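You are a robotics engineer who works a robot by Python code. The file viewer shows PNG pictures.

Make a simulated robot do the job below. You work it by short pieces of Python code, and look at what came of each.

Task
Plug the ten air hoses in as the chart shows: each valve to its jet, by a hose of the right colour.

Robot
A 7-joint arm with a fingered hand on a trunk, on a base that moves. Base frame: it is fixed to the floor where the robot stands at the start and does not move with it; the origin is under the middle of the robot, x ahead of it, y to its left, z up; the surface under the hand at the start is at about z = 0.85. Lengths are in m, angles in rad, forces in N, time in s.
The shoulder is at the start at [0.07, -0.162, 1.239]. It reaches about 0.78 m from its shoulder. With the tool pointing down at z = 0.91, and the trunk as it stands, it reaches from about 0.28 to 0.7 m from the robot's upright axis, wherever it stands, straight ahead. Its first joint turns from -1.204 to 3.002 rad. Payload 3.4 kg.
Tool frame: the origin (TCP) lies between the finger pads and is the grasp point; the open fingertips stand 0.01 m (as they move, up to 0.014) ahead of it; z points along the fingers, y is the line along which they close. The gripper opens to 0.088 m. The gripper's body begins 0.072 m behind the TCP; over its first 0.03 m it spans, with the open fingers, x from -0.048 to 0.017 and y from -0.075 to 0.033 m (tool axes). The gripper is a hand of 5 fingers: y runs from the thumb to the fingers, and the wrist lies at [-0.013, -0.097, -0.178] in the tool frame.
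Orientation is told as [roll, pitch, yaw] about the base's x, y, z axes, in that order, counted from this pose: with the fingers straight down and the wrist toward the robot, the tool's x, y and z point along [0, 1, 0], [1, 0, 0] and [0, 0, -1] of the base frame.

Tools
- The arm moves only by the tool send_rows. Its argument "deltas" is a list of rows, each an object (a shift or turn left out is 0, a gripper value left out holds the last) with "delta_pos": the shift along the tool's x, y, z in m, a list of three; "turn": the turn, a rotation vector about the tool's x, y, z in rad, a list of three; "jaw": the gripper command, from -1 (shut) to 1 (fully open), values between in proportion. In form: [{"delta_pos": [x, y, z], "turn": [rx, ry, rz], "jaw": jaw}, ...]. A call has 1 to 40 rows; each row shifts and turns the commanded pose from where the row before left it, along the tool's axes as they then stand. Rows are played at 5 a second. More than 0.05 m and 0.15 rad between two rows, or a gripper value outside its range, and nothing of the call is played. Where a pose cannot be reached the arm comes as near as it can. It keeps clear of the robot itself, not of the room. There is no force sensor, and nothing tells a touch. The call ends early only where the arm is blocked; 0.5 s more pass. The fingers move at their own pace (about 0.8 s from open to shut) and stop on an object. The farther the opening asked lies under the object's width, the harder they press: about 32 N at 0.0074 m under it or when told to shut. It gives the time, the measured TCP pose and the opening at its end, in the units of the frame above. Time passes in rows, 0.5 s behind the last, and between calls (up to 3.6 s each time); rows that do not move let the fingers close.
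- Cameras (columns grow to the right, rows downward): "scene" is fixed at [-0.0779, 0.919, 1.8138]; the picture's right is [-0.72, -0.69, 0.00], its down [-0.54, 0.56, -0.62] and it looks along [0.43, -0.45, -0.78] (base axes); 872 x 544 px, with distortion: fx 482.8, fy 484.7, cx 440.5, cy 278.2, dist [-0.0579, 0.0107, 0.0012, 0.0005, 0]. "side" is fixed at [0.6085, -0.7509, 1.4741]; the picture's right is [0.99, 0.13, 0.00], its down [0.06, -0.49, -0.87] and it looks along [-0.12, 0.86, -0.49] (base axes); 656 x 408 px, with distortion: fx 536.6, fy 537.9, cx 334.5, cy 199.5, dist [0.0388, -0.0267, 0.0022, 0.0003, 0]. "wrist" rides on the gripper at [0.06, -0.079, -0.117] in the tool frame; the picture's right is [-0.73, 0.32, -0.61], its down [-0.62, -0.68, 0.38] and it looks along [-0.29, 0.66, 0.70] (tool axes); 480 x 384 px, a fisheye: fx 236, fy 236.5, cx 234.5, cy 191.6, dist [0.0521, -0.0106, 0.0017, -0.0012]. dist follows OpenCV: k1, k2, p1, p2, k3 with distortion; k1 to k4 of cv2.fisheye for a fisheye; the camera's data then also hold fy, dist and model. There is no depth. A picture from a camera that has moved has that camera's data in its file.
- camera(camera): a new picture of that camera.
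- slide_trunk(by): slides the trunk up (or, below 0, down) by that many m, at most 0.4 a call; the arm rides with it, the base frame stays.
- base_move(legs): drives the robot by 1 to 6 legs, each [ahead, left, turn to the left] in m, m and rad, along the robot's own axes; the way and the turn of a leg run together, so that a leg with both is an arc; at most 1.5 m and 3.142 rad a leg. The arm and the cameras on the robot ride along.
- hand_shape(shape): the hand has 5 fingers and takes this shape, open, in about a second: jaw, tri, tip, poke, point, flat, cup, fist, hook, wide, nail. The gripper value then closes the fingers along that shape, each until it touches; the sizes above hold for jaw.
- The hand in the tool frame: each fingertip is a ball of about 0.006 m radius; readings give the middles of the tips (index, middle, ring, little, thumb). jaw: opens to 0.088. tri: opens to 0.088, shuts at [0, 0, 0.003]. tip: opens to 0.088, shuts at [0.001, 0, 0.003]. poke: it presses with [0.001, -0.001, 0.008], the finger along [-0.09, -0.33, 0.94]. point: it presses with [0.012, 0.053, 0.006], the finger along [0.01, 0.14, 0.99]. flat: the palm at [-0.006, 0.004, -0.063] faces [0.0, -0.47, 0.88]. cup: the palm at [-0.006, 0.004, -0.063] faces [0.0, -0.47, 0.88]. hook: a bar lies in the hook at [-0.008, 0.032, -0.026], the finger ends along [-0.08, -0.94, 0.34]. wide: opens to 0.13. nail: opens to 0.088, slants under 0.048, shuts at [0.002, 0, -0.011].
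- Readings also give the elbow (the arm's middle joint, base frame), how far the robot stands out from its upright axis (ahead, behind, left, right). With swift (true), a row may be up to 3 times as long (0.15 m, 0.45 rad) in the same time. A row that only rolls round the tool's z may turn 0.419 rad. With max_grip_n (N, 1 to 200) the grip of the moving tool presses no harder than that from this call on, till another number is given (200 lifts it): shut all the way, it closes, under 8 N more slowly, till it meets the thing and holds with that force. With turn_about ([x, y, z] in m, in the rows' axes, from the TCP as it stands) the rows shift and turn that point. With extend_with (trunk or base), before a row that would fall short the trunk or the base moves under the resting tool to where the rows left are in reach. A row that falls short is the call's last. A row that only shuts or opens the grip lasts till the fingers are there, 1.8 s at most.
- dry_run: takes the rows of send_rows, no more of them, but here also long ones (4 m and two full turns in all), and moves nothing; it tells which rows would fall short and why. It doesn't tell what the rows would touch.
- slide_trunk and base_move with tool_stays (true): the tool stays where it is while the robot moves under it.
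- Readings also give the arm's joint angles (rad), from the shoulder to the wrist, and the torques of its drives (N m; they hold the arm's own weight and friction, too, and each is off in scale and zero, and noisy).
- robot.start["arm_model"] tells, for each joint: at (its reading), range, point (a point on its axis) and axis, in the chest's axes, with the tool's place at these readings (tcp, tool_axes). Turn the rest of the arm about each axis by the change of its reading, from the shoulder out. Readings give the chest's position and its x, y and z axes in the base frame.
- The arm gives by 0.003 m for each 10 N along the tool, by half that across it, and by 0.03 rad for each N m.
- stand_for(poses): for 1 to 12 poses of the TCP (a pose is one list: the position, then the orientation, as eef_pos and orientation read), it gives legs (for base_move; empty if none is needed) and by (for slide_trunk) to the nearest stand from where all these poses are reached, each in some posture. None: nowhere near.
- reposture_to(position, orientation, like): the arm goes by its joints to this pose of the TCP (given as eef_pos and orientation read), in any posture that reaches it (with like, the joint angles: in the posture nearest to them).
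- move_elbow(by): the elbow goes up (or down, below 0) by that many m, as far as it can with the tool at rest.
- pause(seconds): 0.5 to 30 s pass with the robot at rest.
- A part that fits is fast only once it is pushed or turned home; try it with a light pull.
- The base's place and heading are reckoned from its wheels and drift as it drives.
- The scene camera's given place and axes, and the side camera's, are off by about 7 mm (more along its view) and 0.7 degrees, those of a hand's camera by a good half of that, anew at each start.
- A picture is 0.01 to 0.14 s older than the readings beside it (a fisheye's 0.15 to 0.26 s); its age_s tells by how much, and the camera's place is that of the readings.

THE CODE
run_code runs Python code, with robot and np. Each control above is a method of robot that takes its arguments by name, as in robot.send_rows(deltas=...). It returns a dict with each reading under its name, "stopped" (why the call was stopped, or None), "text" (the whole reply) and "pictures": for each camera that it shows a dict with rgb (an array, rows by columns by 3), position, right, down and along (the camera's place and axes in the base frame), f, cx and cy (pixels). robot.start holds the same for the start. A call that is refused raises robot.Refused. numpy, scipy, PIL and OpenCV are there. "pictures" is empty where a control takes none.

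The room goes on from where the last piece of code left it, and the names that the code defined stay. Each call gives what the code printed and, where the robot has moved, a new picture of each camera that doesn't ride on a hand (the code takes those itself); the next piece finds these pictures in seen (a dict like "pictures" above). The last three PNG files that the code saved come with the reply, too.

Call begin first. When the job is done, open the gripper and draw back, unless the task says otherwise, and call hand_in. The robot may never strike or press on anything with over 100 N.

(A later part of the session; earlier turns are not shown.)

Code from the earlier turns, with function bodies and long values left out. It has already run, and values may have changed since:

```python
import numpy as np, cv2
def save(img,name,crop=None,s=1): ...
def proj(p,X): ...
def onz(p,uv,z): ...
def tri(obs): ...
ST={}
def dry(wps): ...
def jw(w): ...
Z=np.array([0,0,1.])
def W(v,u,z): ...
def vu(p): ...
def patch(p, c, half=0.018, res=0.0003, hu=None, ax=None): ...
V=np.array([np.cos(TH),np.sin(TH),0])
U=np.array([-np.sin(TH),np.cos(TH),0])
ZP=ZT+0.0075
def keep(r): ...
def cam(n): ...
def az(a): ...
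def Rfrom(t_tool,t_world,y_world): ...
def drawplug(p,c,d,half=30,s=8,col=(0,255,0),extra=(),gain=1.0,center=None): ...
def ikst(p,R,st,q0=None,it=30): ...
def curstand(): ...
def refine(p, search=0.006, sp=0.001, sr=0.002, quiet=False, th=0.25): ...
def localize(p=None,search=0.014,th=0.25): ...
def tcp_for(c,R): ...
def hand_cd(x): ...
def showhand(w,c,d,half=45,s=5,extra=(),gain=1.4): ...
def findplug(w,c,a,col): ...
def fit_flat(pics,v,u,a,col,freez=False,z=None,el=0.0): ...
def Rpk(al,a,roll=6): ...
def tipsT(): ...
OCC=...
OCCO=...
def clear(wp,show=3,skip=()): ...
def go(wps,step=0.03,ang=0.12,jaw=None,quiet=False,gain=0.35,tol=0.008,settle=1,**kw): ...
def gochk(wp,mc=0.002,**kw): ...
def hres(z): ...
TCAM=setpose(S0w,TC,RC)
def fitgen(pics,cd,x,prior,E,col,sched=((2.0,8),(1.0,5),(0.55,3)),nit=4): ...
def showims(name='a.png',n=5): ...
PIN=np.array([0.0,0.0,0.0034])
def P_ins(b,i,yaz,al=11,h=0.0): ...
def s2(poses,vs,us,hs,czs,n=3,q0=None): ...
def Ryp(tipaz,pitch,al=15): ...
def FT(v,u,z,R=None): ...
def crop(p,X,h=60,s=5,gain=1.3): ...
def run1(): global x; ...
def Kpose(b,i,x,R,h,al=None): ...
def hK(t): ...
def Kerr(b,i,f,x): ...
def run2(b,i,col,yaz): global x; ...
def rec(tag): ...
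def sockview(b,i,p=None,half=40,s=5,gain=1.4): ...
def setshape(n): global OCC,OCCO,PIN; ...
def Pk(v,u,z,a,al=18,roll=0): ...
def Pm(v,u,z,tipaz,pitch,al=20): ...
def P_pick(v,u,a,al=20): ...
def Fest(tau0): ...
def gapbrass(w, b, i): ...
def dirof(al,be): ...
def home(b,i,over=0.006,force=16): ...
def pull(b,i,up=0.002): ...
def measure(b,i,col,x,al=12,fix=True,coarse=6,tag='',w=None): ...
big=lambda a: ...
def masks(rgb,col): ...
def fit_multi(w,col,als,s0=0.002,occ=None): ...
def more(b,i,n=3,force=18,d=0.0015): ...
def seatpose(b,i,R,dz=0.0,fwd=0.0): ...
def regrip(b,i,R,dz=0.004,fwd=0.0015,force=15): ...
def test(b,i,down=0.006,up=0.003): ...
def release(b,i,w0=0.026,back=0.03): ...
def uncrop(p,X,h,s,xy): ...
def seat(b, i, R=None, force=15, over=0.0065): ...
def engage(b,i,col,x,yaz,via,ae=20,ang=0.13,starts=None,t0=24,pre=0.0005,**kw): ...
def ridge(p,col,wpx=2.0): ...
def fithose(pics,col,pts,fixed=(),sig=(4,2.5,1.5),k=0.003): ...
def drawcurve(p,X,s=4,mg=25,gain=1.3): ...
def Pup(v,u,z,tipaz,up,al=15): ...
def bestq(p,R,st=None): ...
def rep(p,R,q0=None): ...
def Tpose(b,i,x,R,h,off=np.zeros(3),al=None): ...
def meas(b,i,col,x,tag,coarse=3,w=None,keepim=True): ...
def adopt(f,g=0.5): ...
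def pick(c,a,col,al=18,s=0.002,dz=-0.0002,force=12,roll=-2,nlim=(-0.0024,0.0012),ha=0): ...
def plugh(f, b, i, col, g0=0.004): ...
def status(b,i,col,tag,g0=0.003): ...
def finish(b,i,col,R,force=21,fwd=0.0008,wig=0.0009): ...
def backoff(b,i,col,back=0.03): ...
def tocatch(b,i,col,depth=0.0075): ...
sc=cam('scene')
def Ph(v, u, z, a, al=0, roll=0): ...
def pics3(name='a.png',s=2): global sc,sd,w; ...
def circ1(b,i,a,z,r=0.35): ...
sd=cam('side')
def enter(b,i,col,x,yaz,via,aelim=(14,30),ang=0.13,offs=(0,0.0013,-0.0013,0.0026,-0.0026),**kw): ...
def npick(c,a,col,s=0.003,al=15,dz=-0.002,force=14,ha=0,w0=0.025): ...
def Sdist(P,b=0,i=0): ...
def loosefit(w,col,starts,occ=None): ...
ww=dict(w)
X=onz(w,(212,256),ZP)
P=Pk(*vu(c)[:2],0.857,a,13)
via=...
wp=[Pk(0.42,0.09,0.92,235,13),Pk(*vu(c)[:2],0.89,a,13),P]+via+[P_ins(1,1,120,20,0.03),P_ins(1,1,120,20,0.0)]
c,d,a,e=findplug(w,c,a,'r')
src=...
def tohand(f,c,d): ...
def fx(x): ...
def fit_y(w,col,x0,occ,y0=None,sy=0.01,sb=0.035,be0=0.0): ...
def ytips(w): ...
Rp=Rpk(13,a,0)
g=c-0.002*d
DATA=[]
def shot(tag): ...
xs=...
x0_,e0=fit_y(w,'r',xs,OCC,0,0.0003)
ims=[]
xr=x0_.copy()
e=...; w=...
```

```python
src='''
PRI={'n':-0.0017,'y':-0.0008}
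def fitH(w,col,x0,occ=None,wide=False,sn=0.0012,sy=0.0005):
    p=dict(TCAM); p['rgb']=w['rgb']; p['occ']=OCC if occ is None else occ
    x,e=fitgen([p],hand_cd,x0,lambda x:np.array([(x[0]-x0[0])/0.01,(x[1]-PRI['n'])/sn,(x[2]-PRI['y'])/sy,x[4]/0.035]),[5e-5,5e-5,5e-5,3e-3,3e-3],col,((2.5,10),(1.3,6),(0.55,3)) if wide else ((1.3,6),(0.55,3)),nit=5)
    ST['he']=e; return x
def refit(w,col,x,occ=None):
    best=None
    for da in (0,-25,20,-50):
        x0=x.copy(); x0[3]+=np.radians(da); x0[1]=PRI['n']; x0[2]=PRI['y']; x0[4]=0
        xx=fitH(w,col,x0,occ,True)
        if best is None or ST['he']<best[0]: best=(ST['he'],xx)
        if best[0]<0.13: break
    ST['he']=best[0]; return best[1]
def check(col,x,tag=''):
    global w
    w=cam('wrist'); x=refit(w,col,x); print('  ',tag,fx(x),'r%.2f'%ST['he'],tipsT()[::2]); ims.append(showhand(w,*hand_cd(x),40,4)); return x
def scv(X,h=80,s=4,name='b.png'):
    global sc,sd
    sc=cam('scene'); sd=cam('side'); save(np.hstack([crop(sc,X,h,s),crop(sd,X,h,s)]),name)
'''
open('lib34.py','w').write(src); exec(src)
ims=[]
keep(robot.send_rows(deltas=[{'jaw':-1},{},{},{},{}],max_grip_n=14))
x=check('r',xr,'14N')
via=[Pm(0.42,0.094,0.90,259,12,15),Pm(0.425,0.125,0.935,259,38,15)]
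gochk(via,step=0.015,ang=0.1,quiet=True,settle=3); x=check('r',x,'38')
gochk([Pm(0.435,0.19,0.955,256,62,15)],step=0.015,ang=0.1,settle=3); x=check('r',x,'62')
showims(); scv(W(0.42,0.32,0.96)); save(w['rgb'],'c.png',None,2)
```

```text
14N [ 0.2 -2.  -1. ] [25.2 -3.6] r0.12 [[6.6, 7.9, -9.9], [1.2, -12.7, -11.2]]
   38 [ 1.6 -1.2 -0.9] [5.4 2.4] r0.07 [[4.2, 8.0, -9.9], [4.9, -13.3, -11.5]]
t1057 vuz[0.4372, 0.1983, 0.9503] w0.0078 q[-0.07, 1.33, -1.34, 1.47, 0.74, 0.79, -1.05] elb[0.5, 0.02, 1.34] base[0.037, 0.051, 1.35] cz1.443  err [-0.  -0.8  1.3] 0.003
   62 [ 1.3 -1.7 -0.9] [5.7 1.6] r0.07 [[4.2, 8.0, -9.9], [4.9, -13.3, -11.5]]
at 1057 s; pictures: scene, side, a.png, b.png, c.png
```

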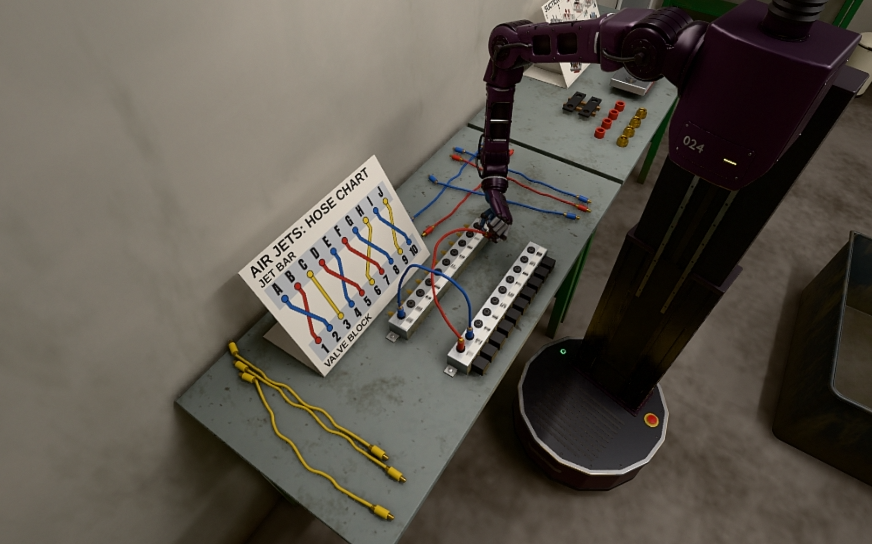

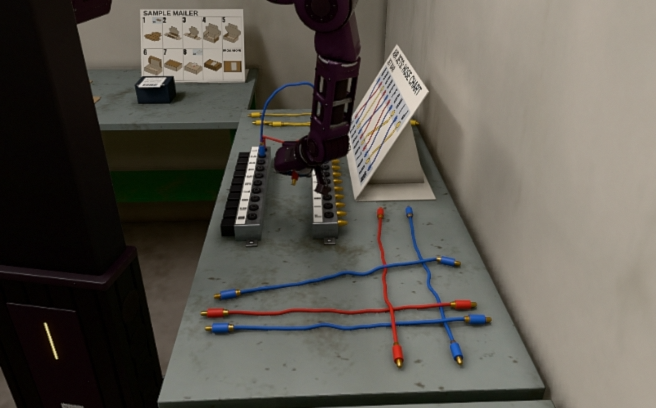

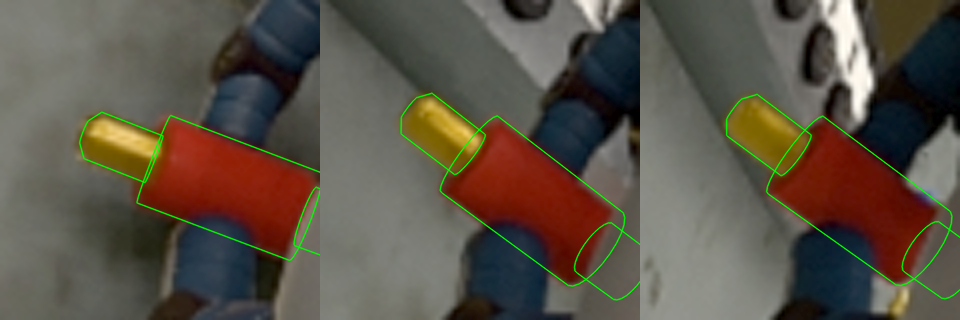

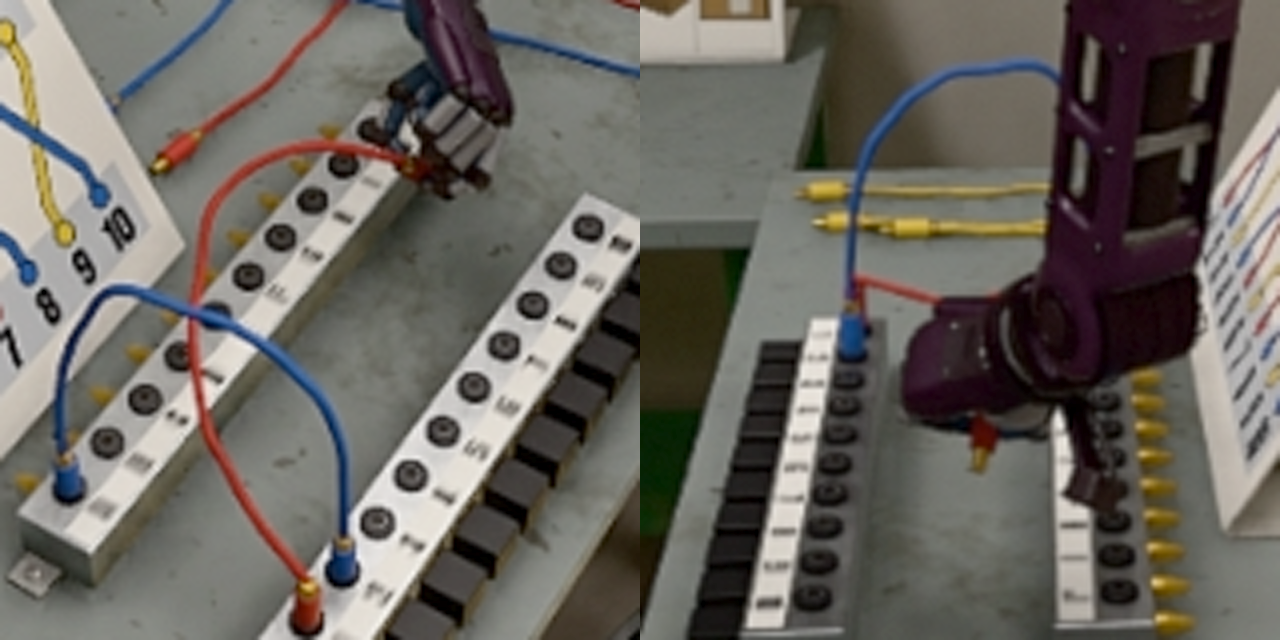

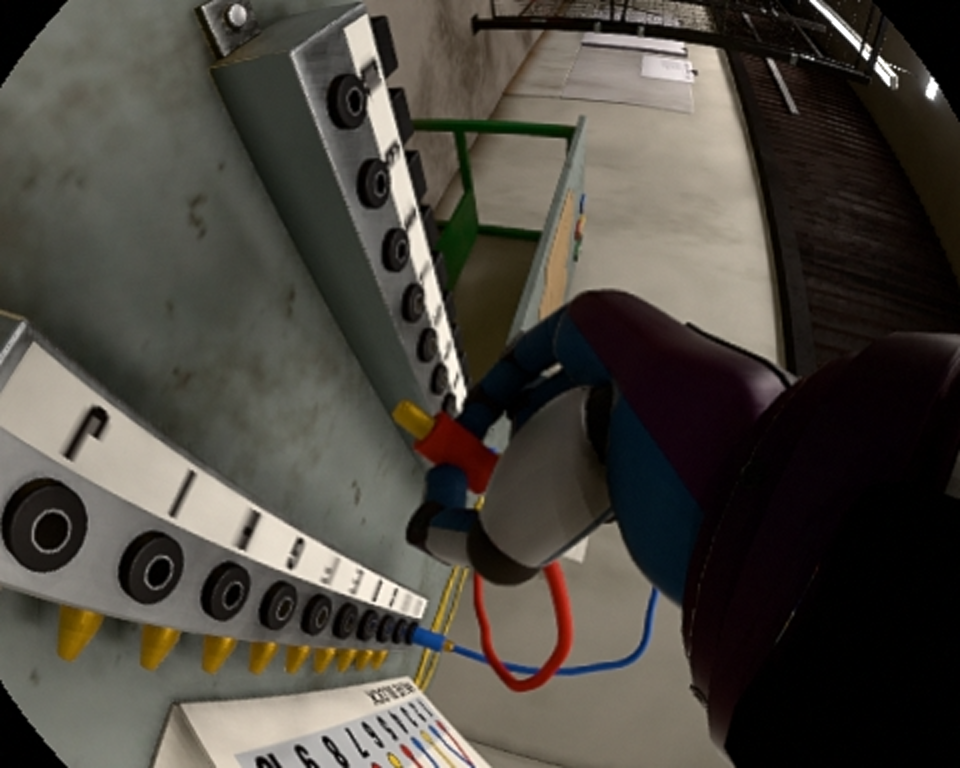

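```python
src='''
def Pd(v,u,z,a,pitch,yaz,al=15):
    d=az(a)*np.cos(np.radians(pitch))-Z*np.sin(np.radians(pitch)); R=Rfrom(dirof(np.radians(al),0),d,az(yaz)); return (tcp_for(W(v,u,z),R),R)
'''
open('lib35.py','w').write(src); exec(src)
wp=[Pd(0.45,0.19,1.0,285,55,160,10),Pd(0.47,0.22,1.06,315,48,160,10)]
for P in wp: print(Sdist(P),vu(P[1].T).round(2).tolist())
ims=[]
gochk(wp,step=0.015,ang=0.08,settle=3); x=check('r',x,'up')
scv(W(0.42,0.34,1.0),90); save(w['rgb'],'c.png',None,2); showims()
```

```text
(np.float64(0.3009898661865363), array([0.447, 0.19 , 1.017])) [[0.09, -0.69, -0.72], [-0.94, 0.17, -0.29], [0.32, 0.71, -0.63]]
(np.float64(0.3050577576297305), array([0.462, 0.218, 1.075])) [[0.41, -0.62, -0.67], [-0.82, 0.07, -0.57], [0.4, 0.78, -0.48]]
t1060 vuz[0.4751, 0.2281, 1.0561] w0.0078 q[-0.1, 1.71, -1.24, 2.01, 1.5, 0.46, -2.21] elb[0.51, 0.03, 1.46] base[0.037, 0.051, 1.35] cz1.443  err [ 1.6 -1.7  0. ] 0.004
   up [ 0.8 -1.4 -0.7] [3.8 2.5] r0.07 [[4.2, 8.0, -9.9], [2.3, -13.6, -12.2]]
at 1060 s; pictures: scene, side, b.png, c.png, a.png
```

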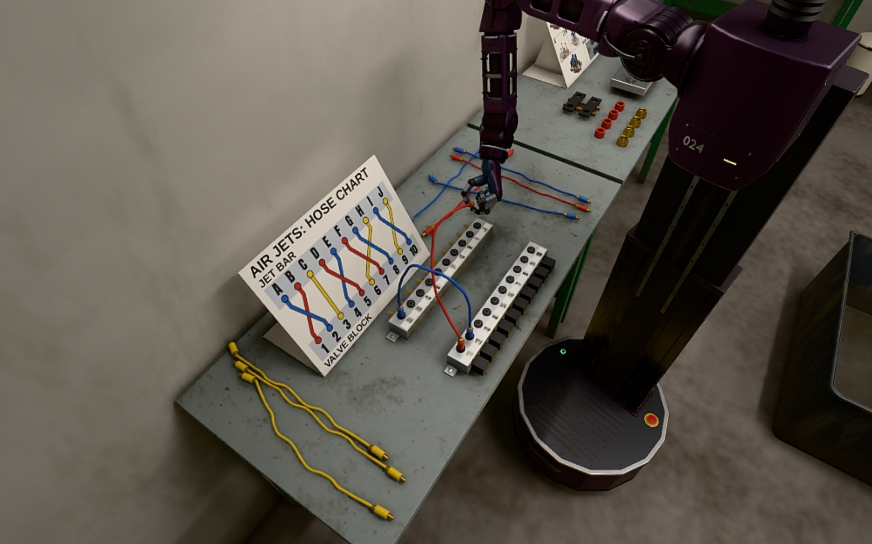

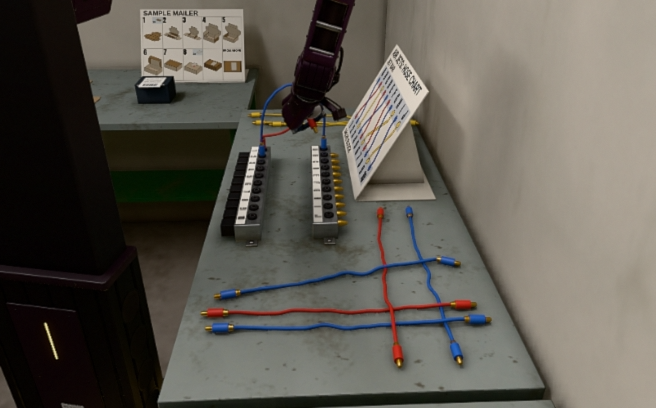

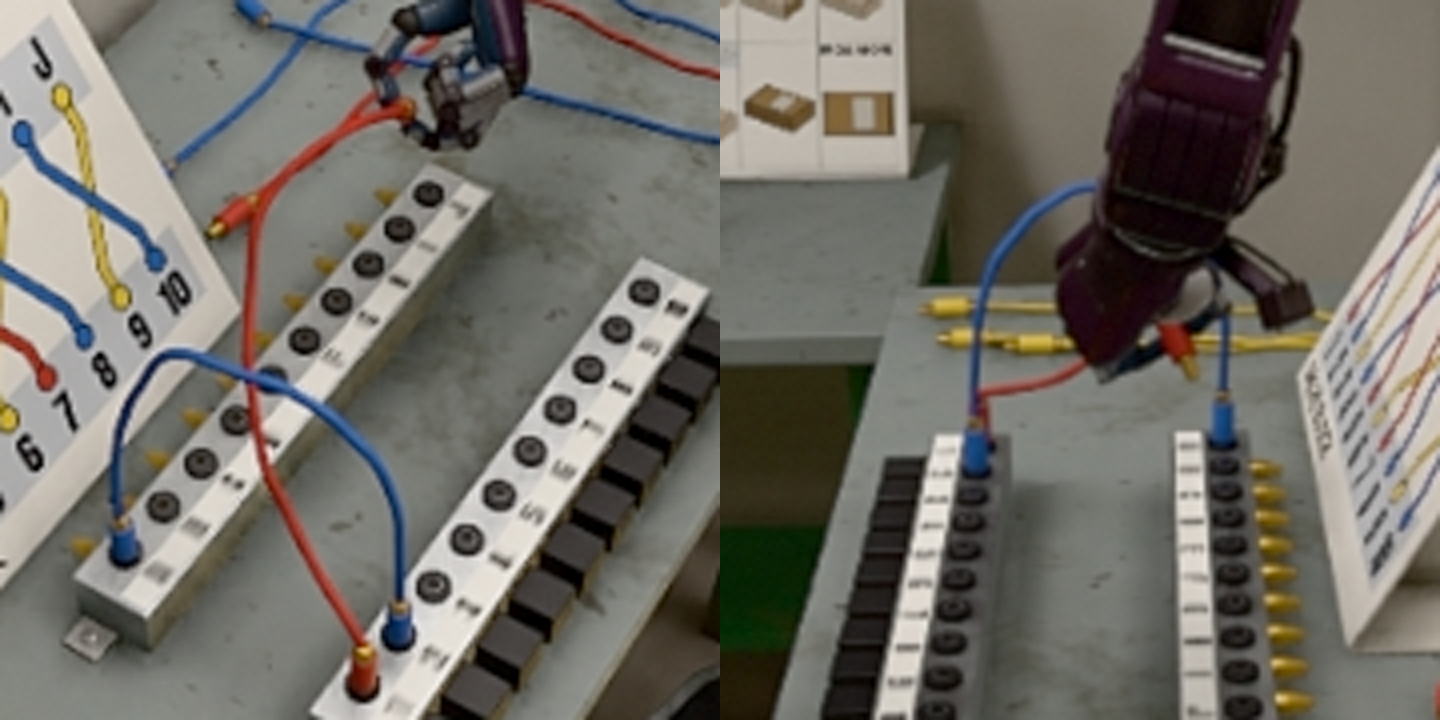

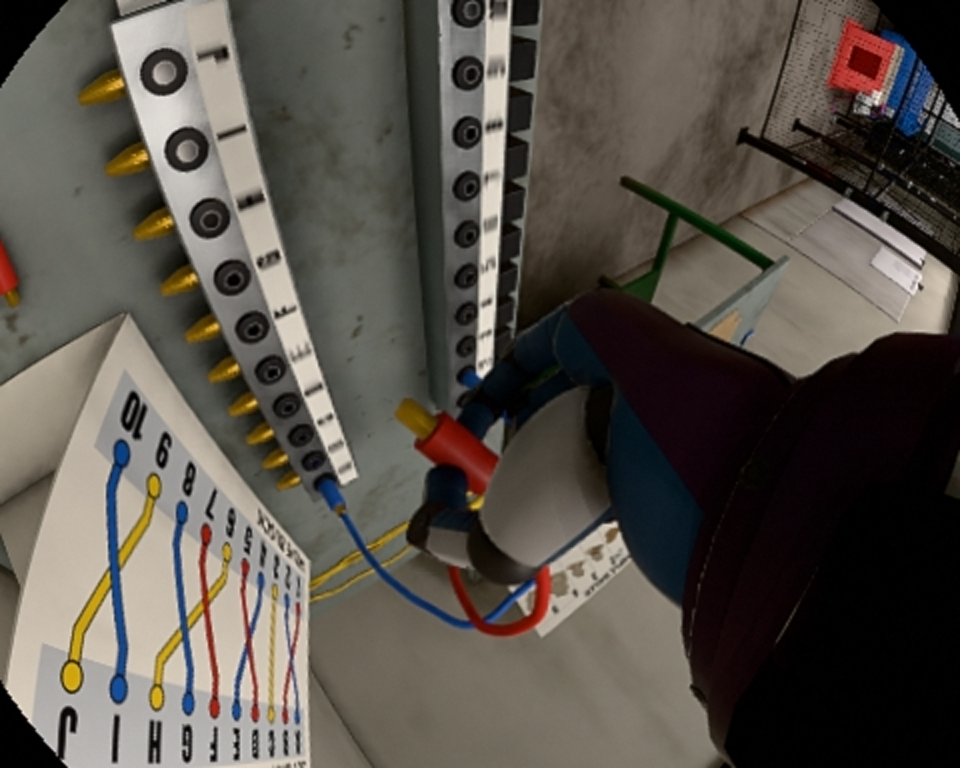

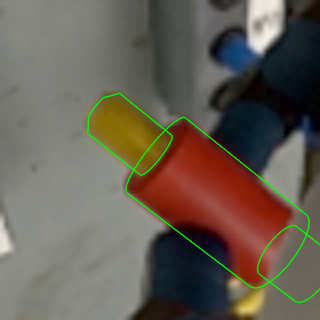

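```python
ch,dh=hand_cd(x); S=vu(w['tp']+w['tR']@(ch-0.021*dh)); print(S)
def scp(px): return (np.array(px)/4+np.round(proj(sc,W(0.42,0.34,1.0)))-90)
X,r=tri([(sc,scp((256,222))),(w,(255,316))]); print(vu(X),r)
pts=[(0.344,0.458,0.93),(0.39,0.43,0.95),(0.43,0.40,0.98),(0.46,0.36,1.03),vu(X),(0.465,0.27,1.10),S]
X,Pp=fithose([sc,w,sd],'r',pts,sig=(6,4,2.5,1.5)); print(vu(X[::4]).round(3), np.linalg.norm(np.diff(X,axis=0),axis=1).sum())
save(np.hstack([drawcurve(p,X) for p in (w,sc,sd)]),'b.png')
```

```text
[0.4629 0.2284 1.0758]
[0.469  0.3641 1.1013] [array([0.7, 0.4]), array([-0.7,  1.2])]
[[0.357 0.452 0.937]
 [0.384 0.439 0.946]
 [0.408 0.428 0.959]
 [0.428 0.42  0.981]
 [0.444 0.41  1.007]
 [0.458 0.393 1.031]
 [0.47  0.375 1.053]
 [0.478 0.359 1.074]
 [0.481 0.342 1.091]
 [0.475 0.317 1.104]
 [0.468 0.291 1.108]
 [0.465 0.268 1.104]
 [0.465 0.248 1.094]] 0.34222456467713136
at 1060 s; pictures: b.png
```

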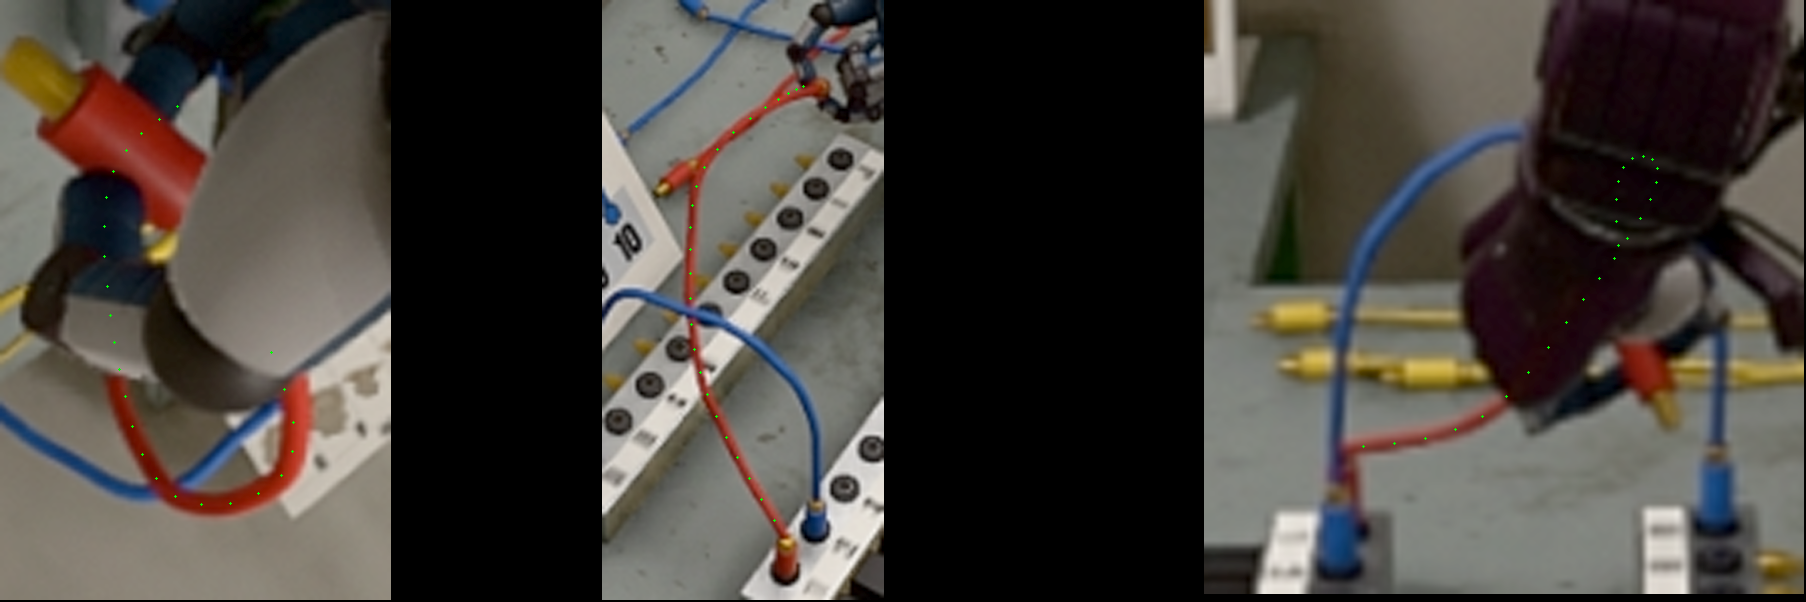

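```python
x2=x
wp=[Pd(0.455,0.235,1.13,305,30,170,5),Pd(0.43,0.27,1.20,295,12,175,5)]
for P in wp: print(Sdist(P),vu(P[1].T).round(2).tolist(),np.round(ikst(*P,curstand(),ST['q'],it=40)[1],2))
print(dry(wp)[:400])
wp=[Pd(0.455,0.235,1.13,305,40,150,5),Pd(0.42,0.28,1.21,290,30,150,5)]
for P in wp: print(Sdist(P),vu(P[1].T).round(2).tolist(),np.round(ikst(*P,curstand(),ST['q'],it=40)[1],2))
print(dry(wp)[:400])
```

```text
(np.float64(0.3153070120094349), array([0.446, 0.249, 1.142])) [[0.49, -0.76, -0.43], [-0.86, -0.33, -0.39], [0.15, 0.56, -0.82]] [-0.54  2.15 -0.69  2.07  0.34  0.36 -0.69]
(np.float64(0.3341611125158832), array([0.423, 0.288, 1.205])) [[0.41, -0.9, -0.12], [-0.91, -0.4, -0.12], [0.06, 0.16, -0.99]] [-0.49  2.16 -0.28  1.95 -0.51  0.9   0.64]
every row is in reach
fingertips at the last pose, as now bent (base frame): [[0.371, 0.331, 1.198], [0.372, 0.339, 1.239], [0.366, 0.351, 1.247], [0.361, 0.359, 1.252], [0.388, 0.343, 1.203]]
(np.float64(0.3191657053257471), array([0.447, 0.247, 1.144])) [[0.4, -0.69, -0.6], [-0.78, 0.09, -0.62], [0.48, 0.72, -0.5]] [-0.3   1.97 -1.01  2.3   2.02  0.51 -2.54]
(np.float64(0.34229387465711886), array([0.415, 0.296, 1.222])) [[0.27, -0.86, -0.43], [-0.89, -0.05, -0.44], [0.36, 0.51, -0.78]] [ 0.09  2.07 -0.74  2.36  1.83 -0.35 -1.79]
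every row is in reach
fingertips at the last pose, as now bent (base frame): [[0.359, 0.343, 1.205], [0.353, 0.332, 1.245], [0.347, 0.34, 1.256], [0.343, 0.346, 1.264], [0.377, 0.346, 1.216]]
at 1060 s; pictures: scene, side
```

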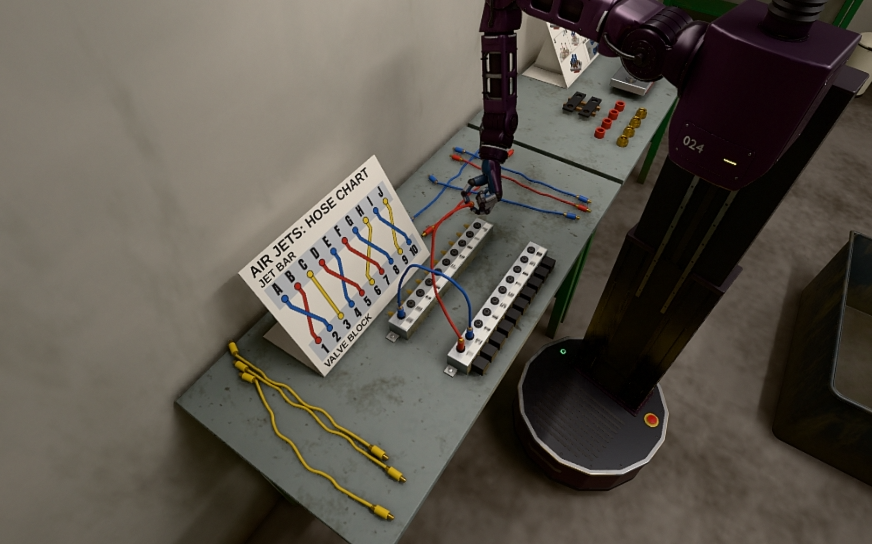

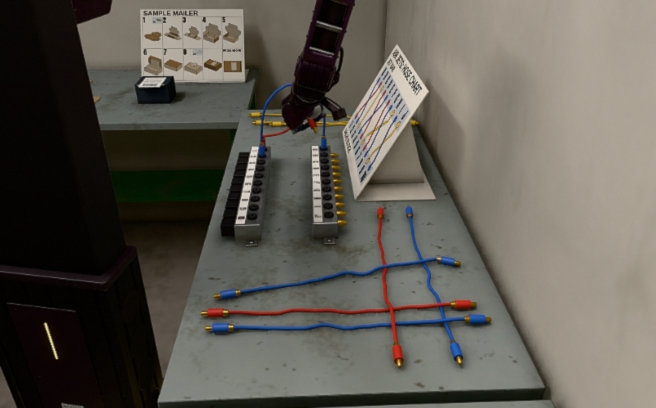

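```python
wp=[Pd(0.455,0.235,1.13,305,28,170,5),Pd(0.425,0.275,1.21,295,5,180,5)]
print(Sdist(wp[-1])); ims=[]
gochk(wp,step=0.015,ang=0.08,settle=3); x=check('r',x,'high')
scv(W(0.40,0.38,1.05),100); showims()
```

```text
(np.float64(0.3364781761569354), array([0.418, 0.294, 1.213]))
t1064 vuz[0.4237, 0.2774, 1.2004] w0.0077 q[-0.72, 2.57, -0.38, 1.9, 0.04, 0.94, 0.27] elb[0.42, 0.23, 1.61] base[0.037, 0.051, 1.35] cz1.439  err [-0.9  0.4  1.4] 0.009
   high [ 0.3 -2.  -0.8] [-1.   1.2] r0.06 [[4.2, 8.0, -9.9], [2.3, -13.1, -12.4]]
at 1064 s; pictures: scene, side, b.png, a.png
```

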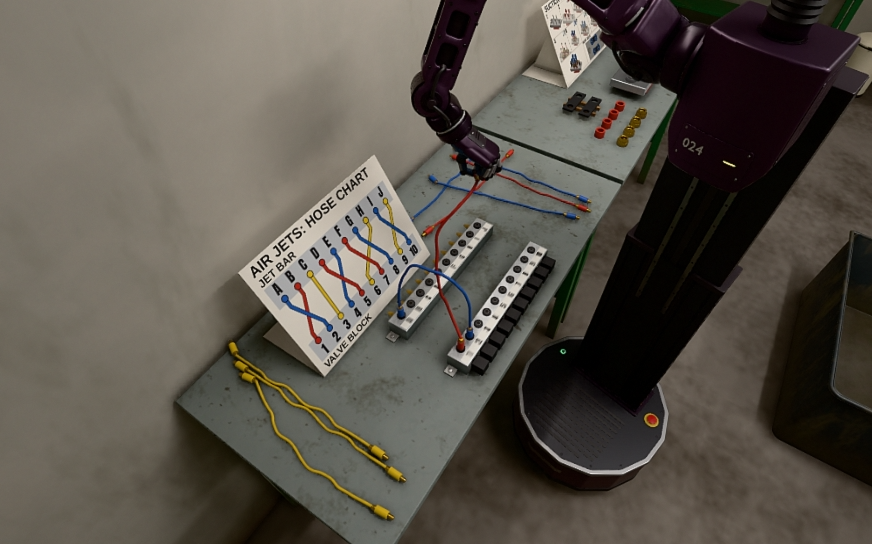

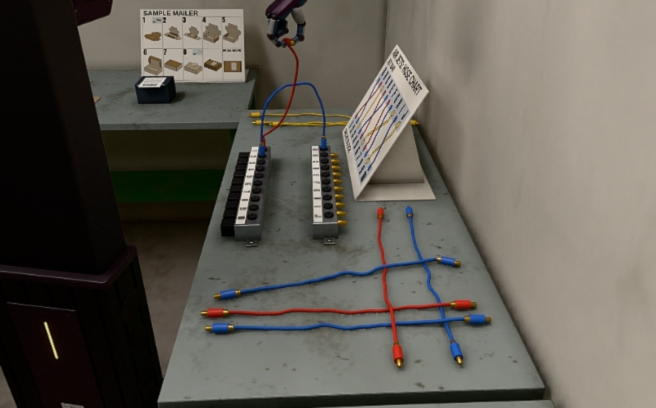

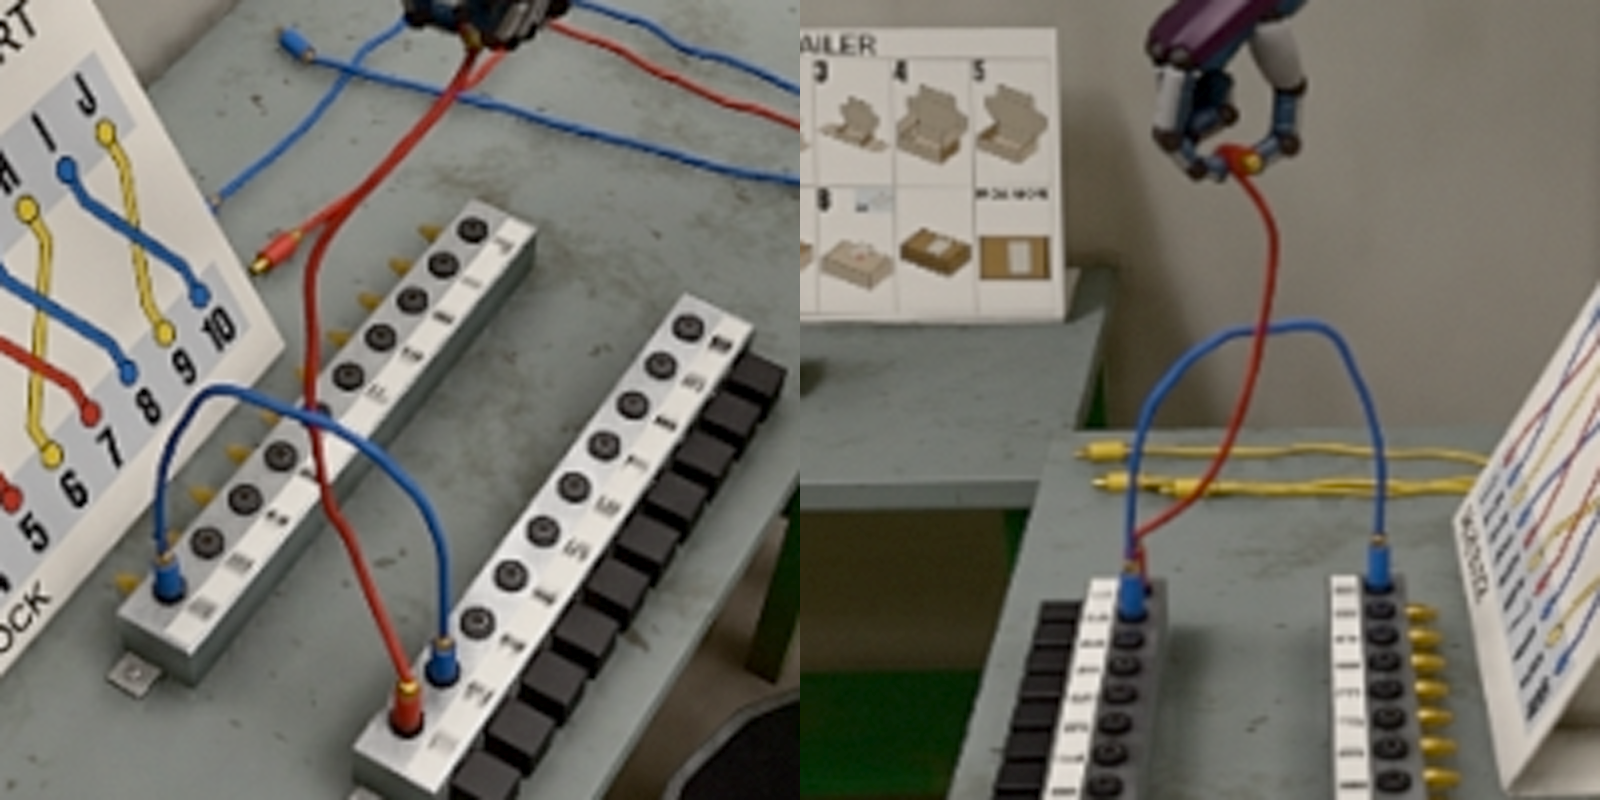

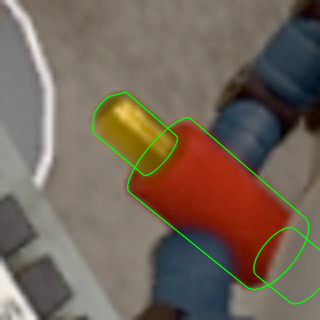

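```python
x2=x; ims=[]
wp=[Pd(0.455,0.25,1.12,305,28,168,3),Pd(0.485,0.28,1.03,318,58,150,3),Pd(0.505,0.34,0.975,335,76,128,5)]
print(dry(wp+[P_ins(1,1,120,18,0.03),P_ins(1,1,120,18,0.0)])[:300])
gochk(wp,step=0.015,ang=0.08,settle=3); x=check('r',x,'mid')
scv(W(0.44,0.40,0.98),90); showims(); save(w['rgb'],'c.png',None,2)
```

```text
every row is in reach
fingertips at the last pose, as now bent (base frame): [[0.421, 0.504, 0.908], [0.401, 0.475, 0.93], [0.402, 0.472, 0.945], [0.402, 0.471, 0.956], [0.433, 0.487, 0.91]]
t1071 vuz[0.5127, 0.3484, 0.9774] w0.0000 q[0.38, 0.98, -1.72, 1.29, 1.84, 1.28, -2.1] elb[0.46, 0.1, 1.26] base[0.037, 0.051, 1.35] cz1.441  err [-0.8  1.5  0.1] 0.004
   mid [10.6 -7.3 -0.3] [-46.3  -2.1] r0.30 [[3.6, 1.2, -11.1], [2.9, -5.8, -10.6]]
at 1071 s; pictures: scene, side, b.png, a.png, c.png
```

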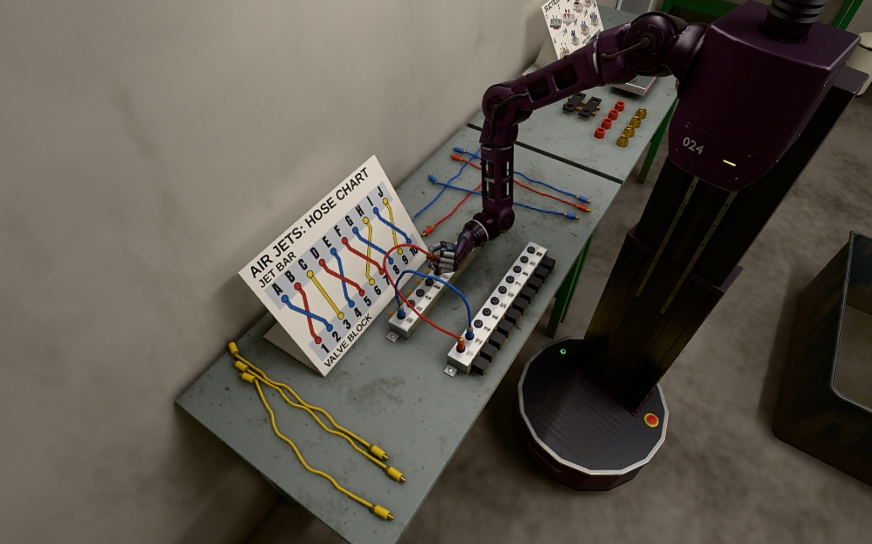

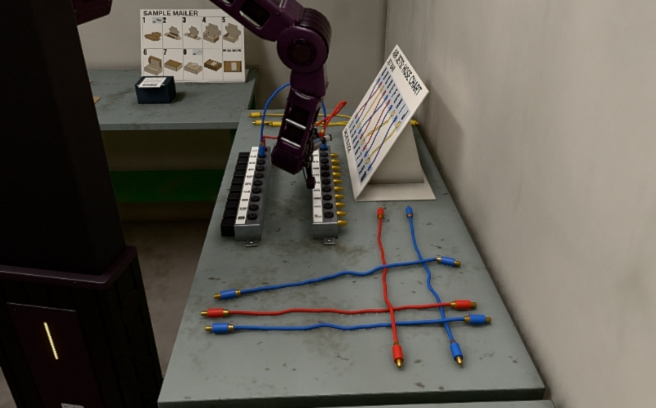

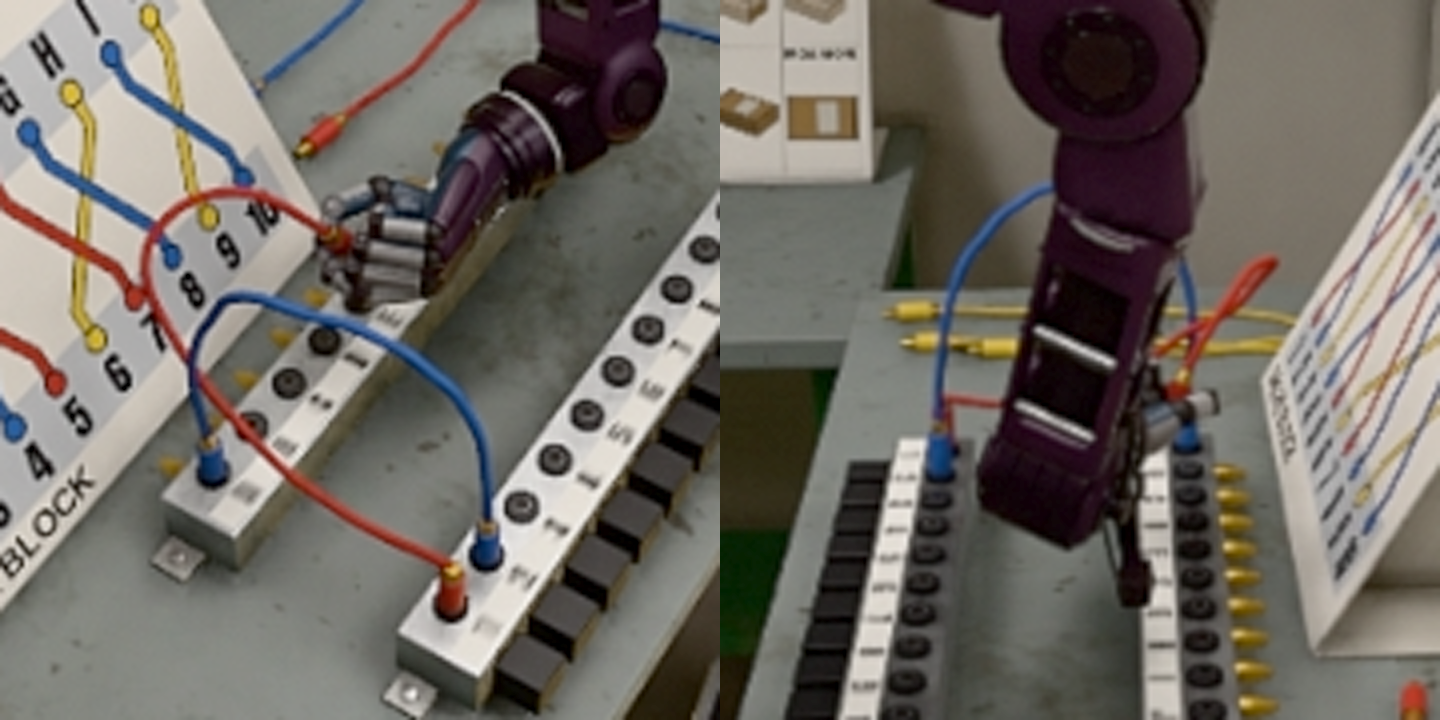

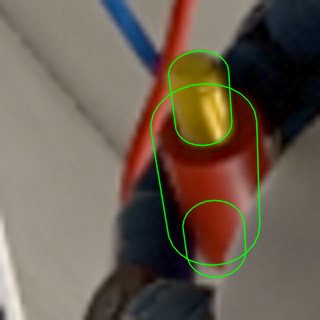

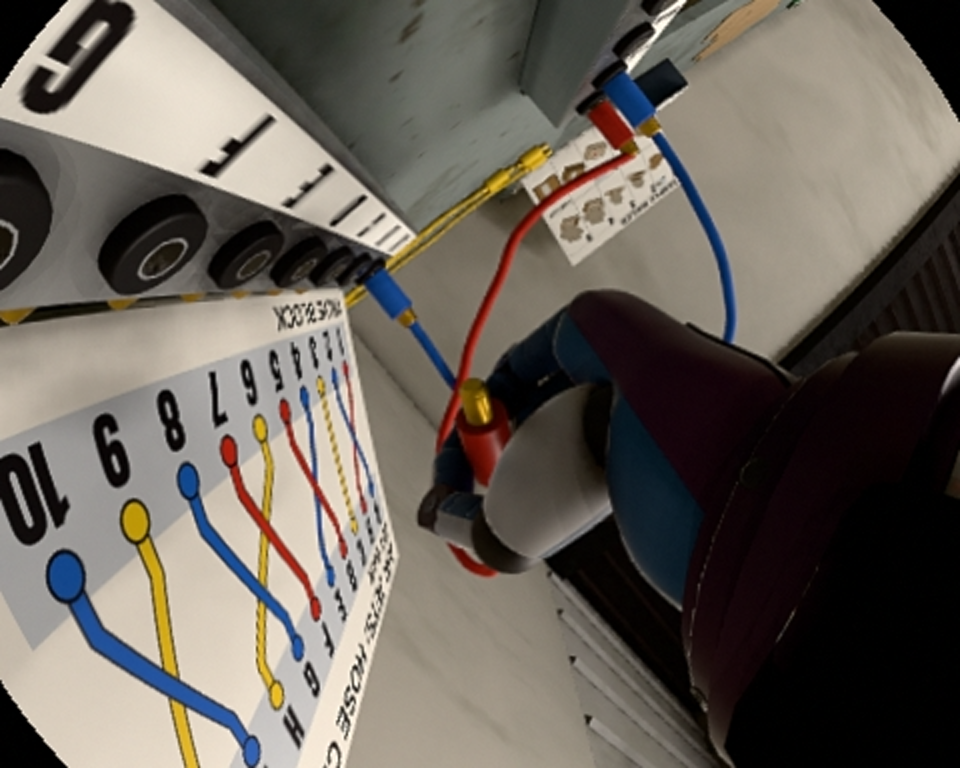

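```python
wp=[Pd(0.49,0.27,0.985,290,72,140,5),Pm(0.46,0.19,0.96,245,45,5),Pm(0.43,0.125,0.92,255,15,5),Pm(0.418,0.112,0.885,258,3,5)]
print(dry(wp)[:300]); clear(wp,4)
gochk(wp,step=0.015,ang=0.09,settle=2); pics3()
xx=loosefit(w,'r',[[0.01,-0.012,0,np.radians(a),0] for a in (-45,-20,0)]); x2=xx; print(Sdist(wp[-1])); save(showhand(w,*hand_cd(xx),60,6),'c.png')
```

```text
every row is in reach
fingertips at the last pose, as now bent (base frame): [[0.39, 0.177, 0.885], [0.393, 0.189, 0.923], [0.397, 0.203, 0.928], [0.397, 0.214, 0.931], [0.398, 0.178, 0.885]]
clear [('jet', 11, 'thip', '15/16'), ('valve', 12, 'ipip', '16/16'), ('vsock', 14, 'ipip', '16/16'), ('table', 28, 'thip', '16/16')]
t1076 vuz[0.4188, 0.1148, 0.8745] w0.0000 q[0.66, 1.15, -2.22, 1.27, 0.12, 0.61, 0.15] elb[0.5, 0.1, 1.31] base[0.037, 0.051, 1.35] cz1.440  err [0.5 1.2 0.6] 0.004
0.104 [  4.7 -12.6  -0.4] [-15.1  13.7]
(np.float64(0.34074926251007037), array([0.426, 0.13 , 0.892]))
at 1078 s; pictures: scene, side, a.png, c.png
```

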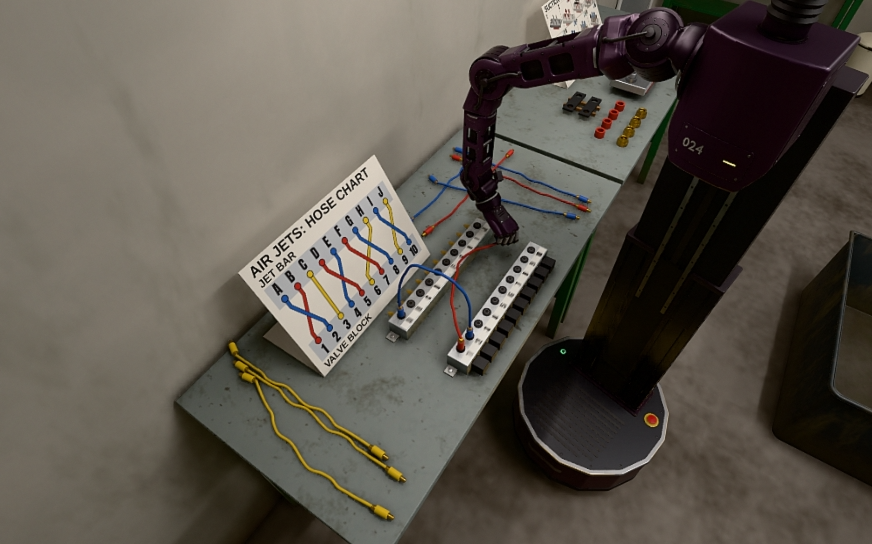

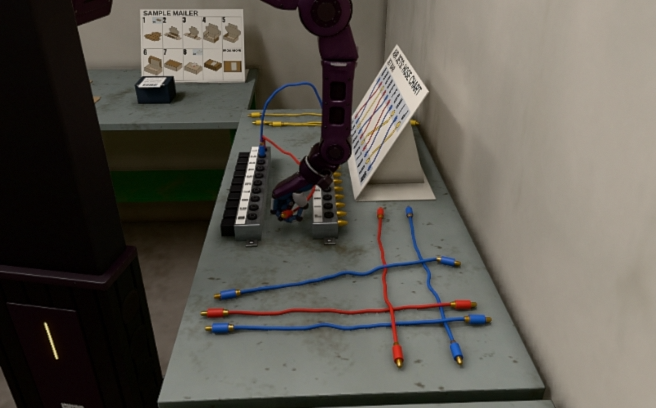

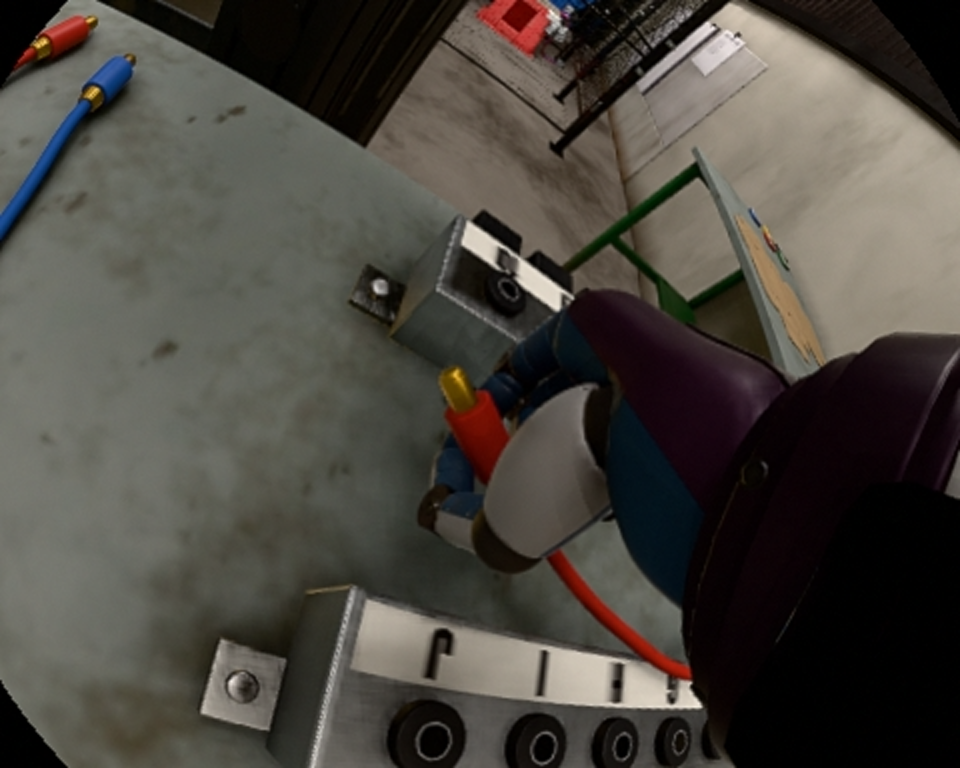

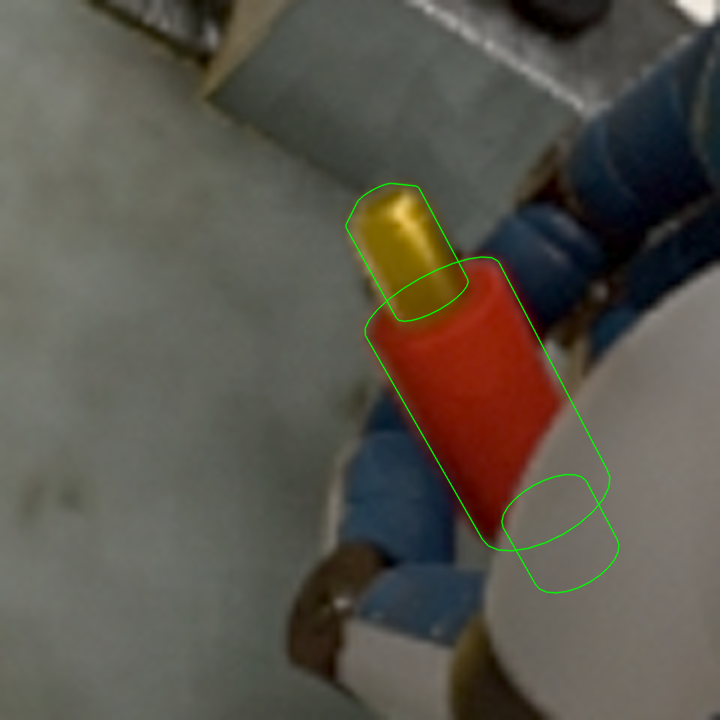

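```python
src='''
def spot(w,col,c0,rad=0.06):
    # rough centre and direction of a lying plug near c0, from the wrist picture
    im=patch(w,np.array(c0)*[1,1,0]+ZP*Z,rad,0.0005); m,br=masks(im,col); n=m.shape[0]//2
    if col=='y': br=br*0
    occ=patch({**w,'rgb':np.repeat((OCCO*255).astype(np.uint8)[...,None],3,2)},np.array(c0)*[1,1,0]+ZP*Z,rad,0.0005)[...,0]/255.
    best=None; g=np.arange(-60,61)*0.0005; A,B=np.meshgrid(-g,-g,indexing='ij')
    for a in range(0,360,10):
        ca,sa=np.cos(np.radians(a)),np.sin(np.radians(a)); s=A*ca+B*sa; t=np.abs(-A*sa+B*ca)
        body=((abs(s)<0.013)&(t<0.0075))*1.; tip=((s>0.013)&(s<0.025)&(t<0.004))*1.; ring=((s>-0.013)&(s<0.029)&(t<0.0125))*1.-body-tip
        if col=='y': k1=body+tip-ring; sc_=cv2.filter2D((m*(1-occ)).astype(np.float32),-1,k1.astype(np.float32))
        else: sc_=cv2.filter2D((m*(1-occ)).astype(np.float32),-1,(body-tip-ring).astype(np.float32))+cv2.filter2D((br*(1-occ)).astype(np.float32),-1,(1.5*tip-0.3*ring).astype(np.float32))
        i=np.unravel_index(sc_.argmax(),sc_.shape)
        if best is None or sc_[i]>best[0]: best=(sc_[i],a,i)
    s_,a,i=best; c=np.array(c0)*[1,1,0]+ZP*Z+(n-i[0])*0.0005*V+(n-i[1])*0.0005*U
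    c,d,a,e=findplug(w,c,a,col); print('spot',vu(c).round(4),round(a%360,1),'r%.2f'%e,round(s_)); return c,d,a%360,e
'''
open('lib36.py','w').write(src); exec(src)
go([Pm(0.424,0.095,0.875,255,3,5),Pm(0.424,0.092,0.861,255,2,5)],step=0.006,quiet=True,gain=0)
keep(robot.send_rows(deltas=[{'jaw':jw(v)} for v in (0.005,0.009,0.013,0.018,0.022,0.026)]+[{}],max_grip_n=8))
go([(ST['p']+0.03*Z,ST['R']),Pk(0.43,0.11,0.925,245,13)],step=0.01,quiet=True,settle=3)
pics3(); w=localize(w)
c,d,a,e=spot(w,'r',W(0.41,0.09,0))
save(np.hstack([drawplug(p,c,d,30,8) for p in (w,sc,sd)]),'b.png')
```

```text
localize n 6 good 5 shift [-0.3 -0.3 -0.1] yaw -0.0023 tilt [-0.0008  0.0013] res 0.17
spot [0.4176 0.0952 0.8578] 259.2 r0.07 1854
at 1084 s; pictures: scene, side, a.png, b.png
```

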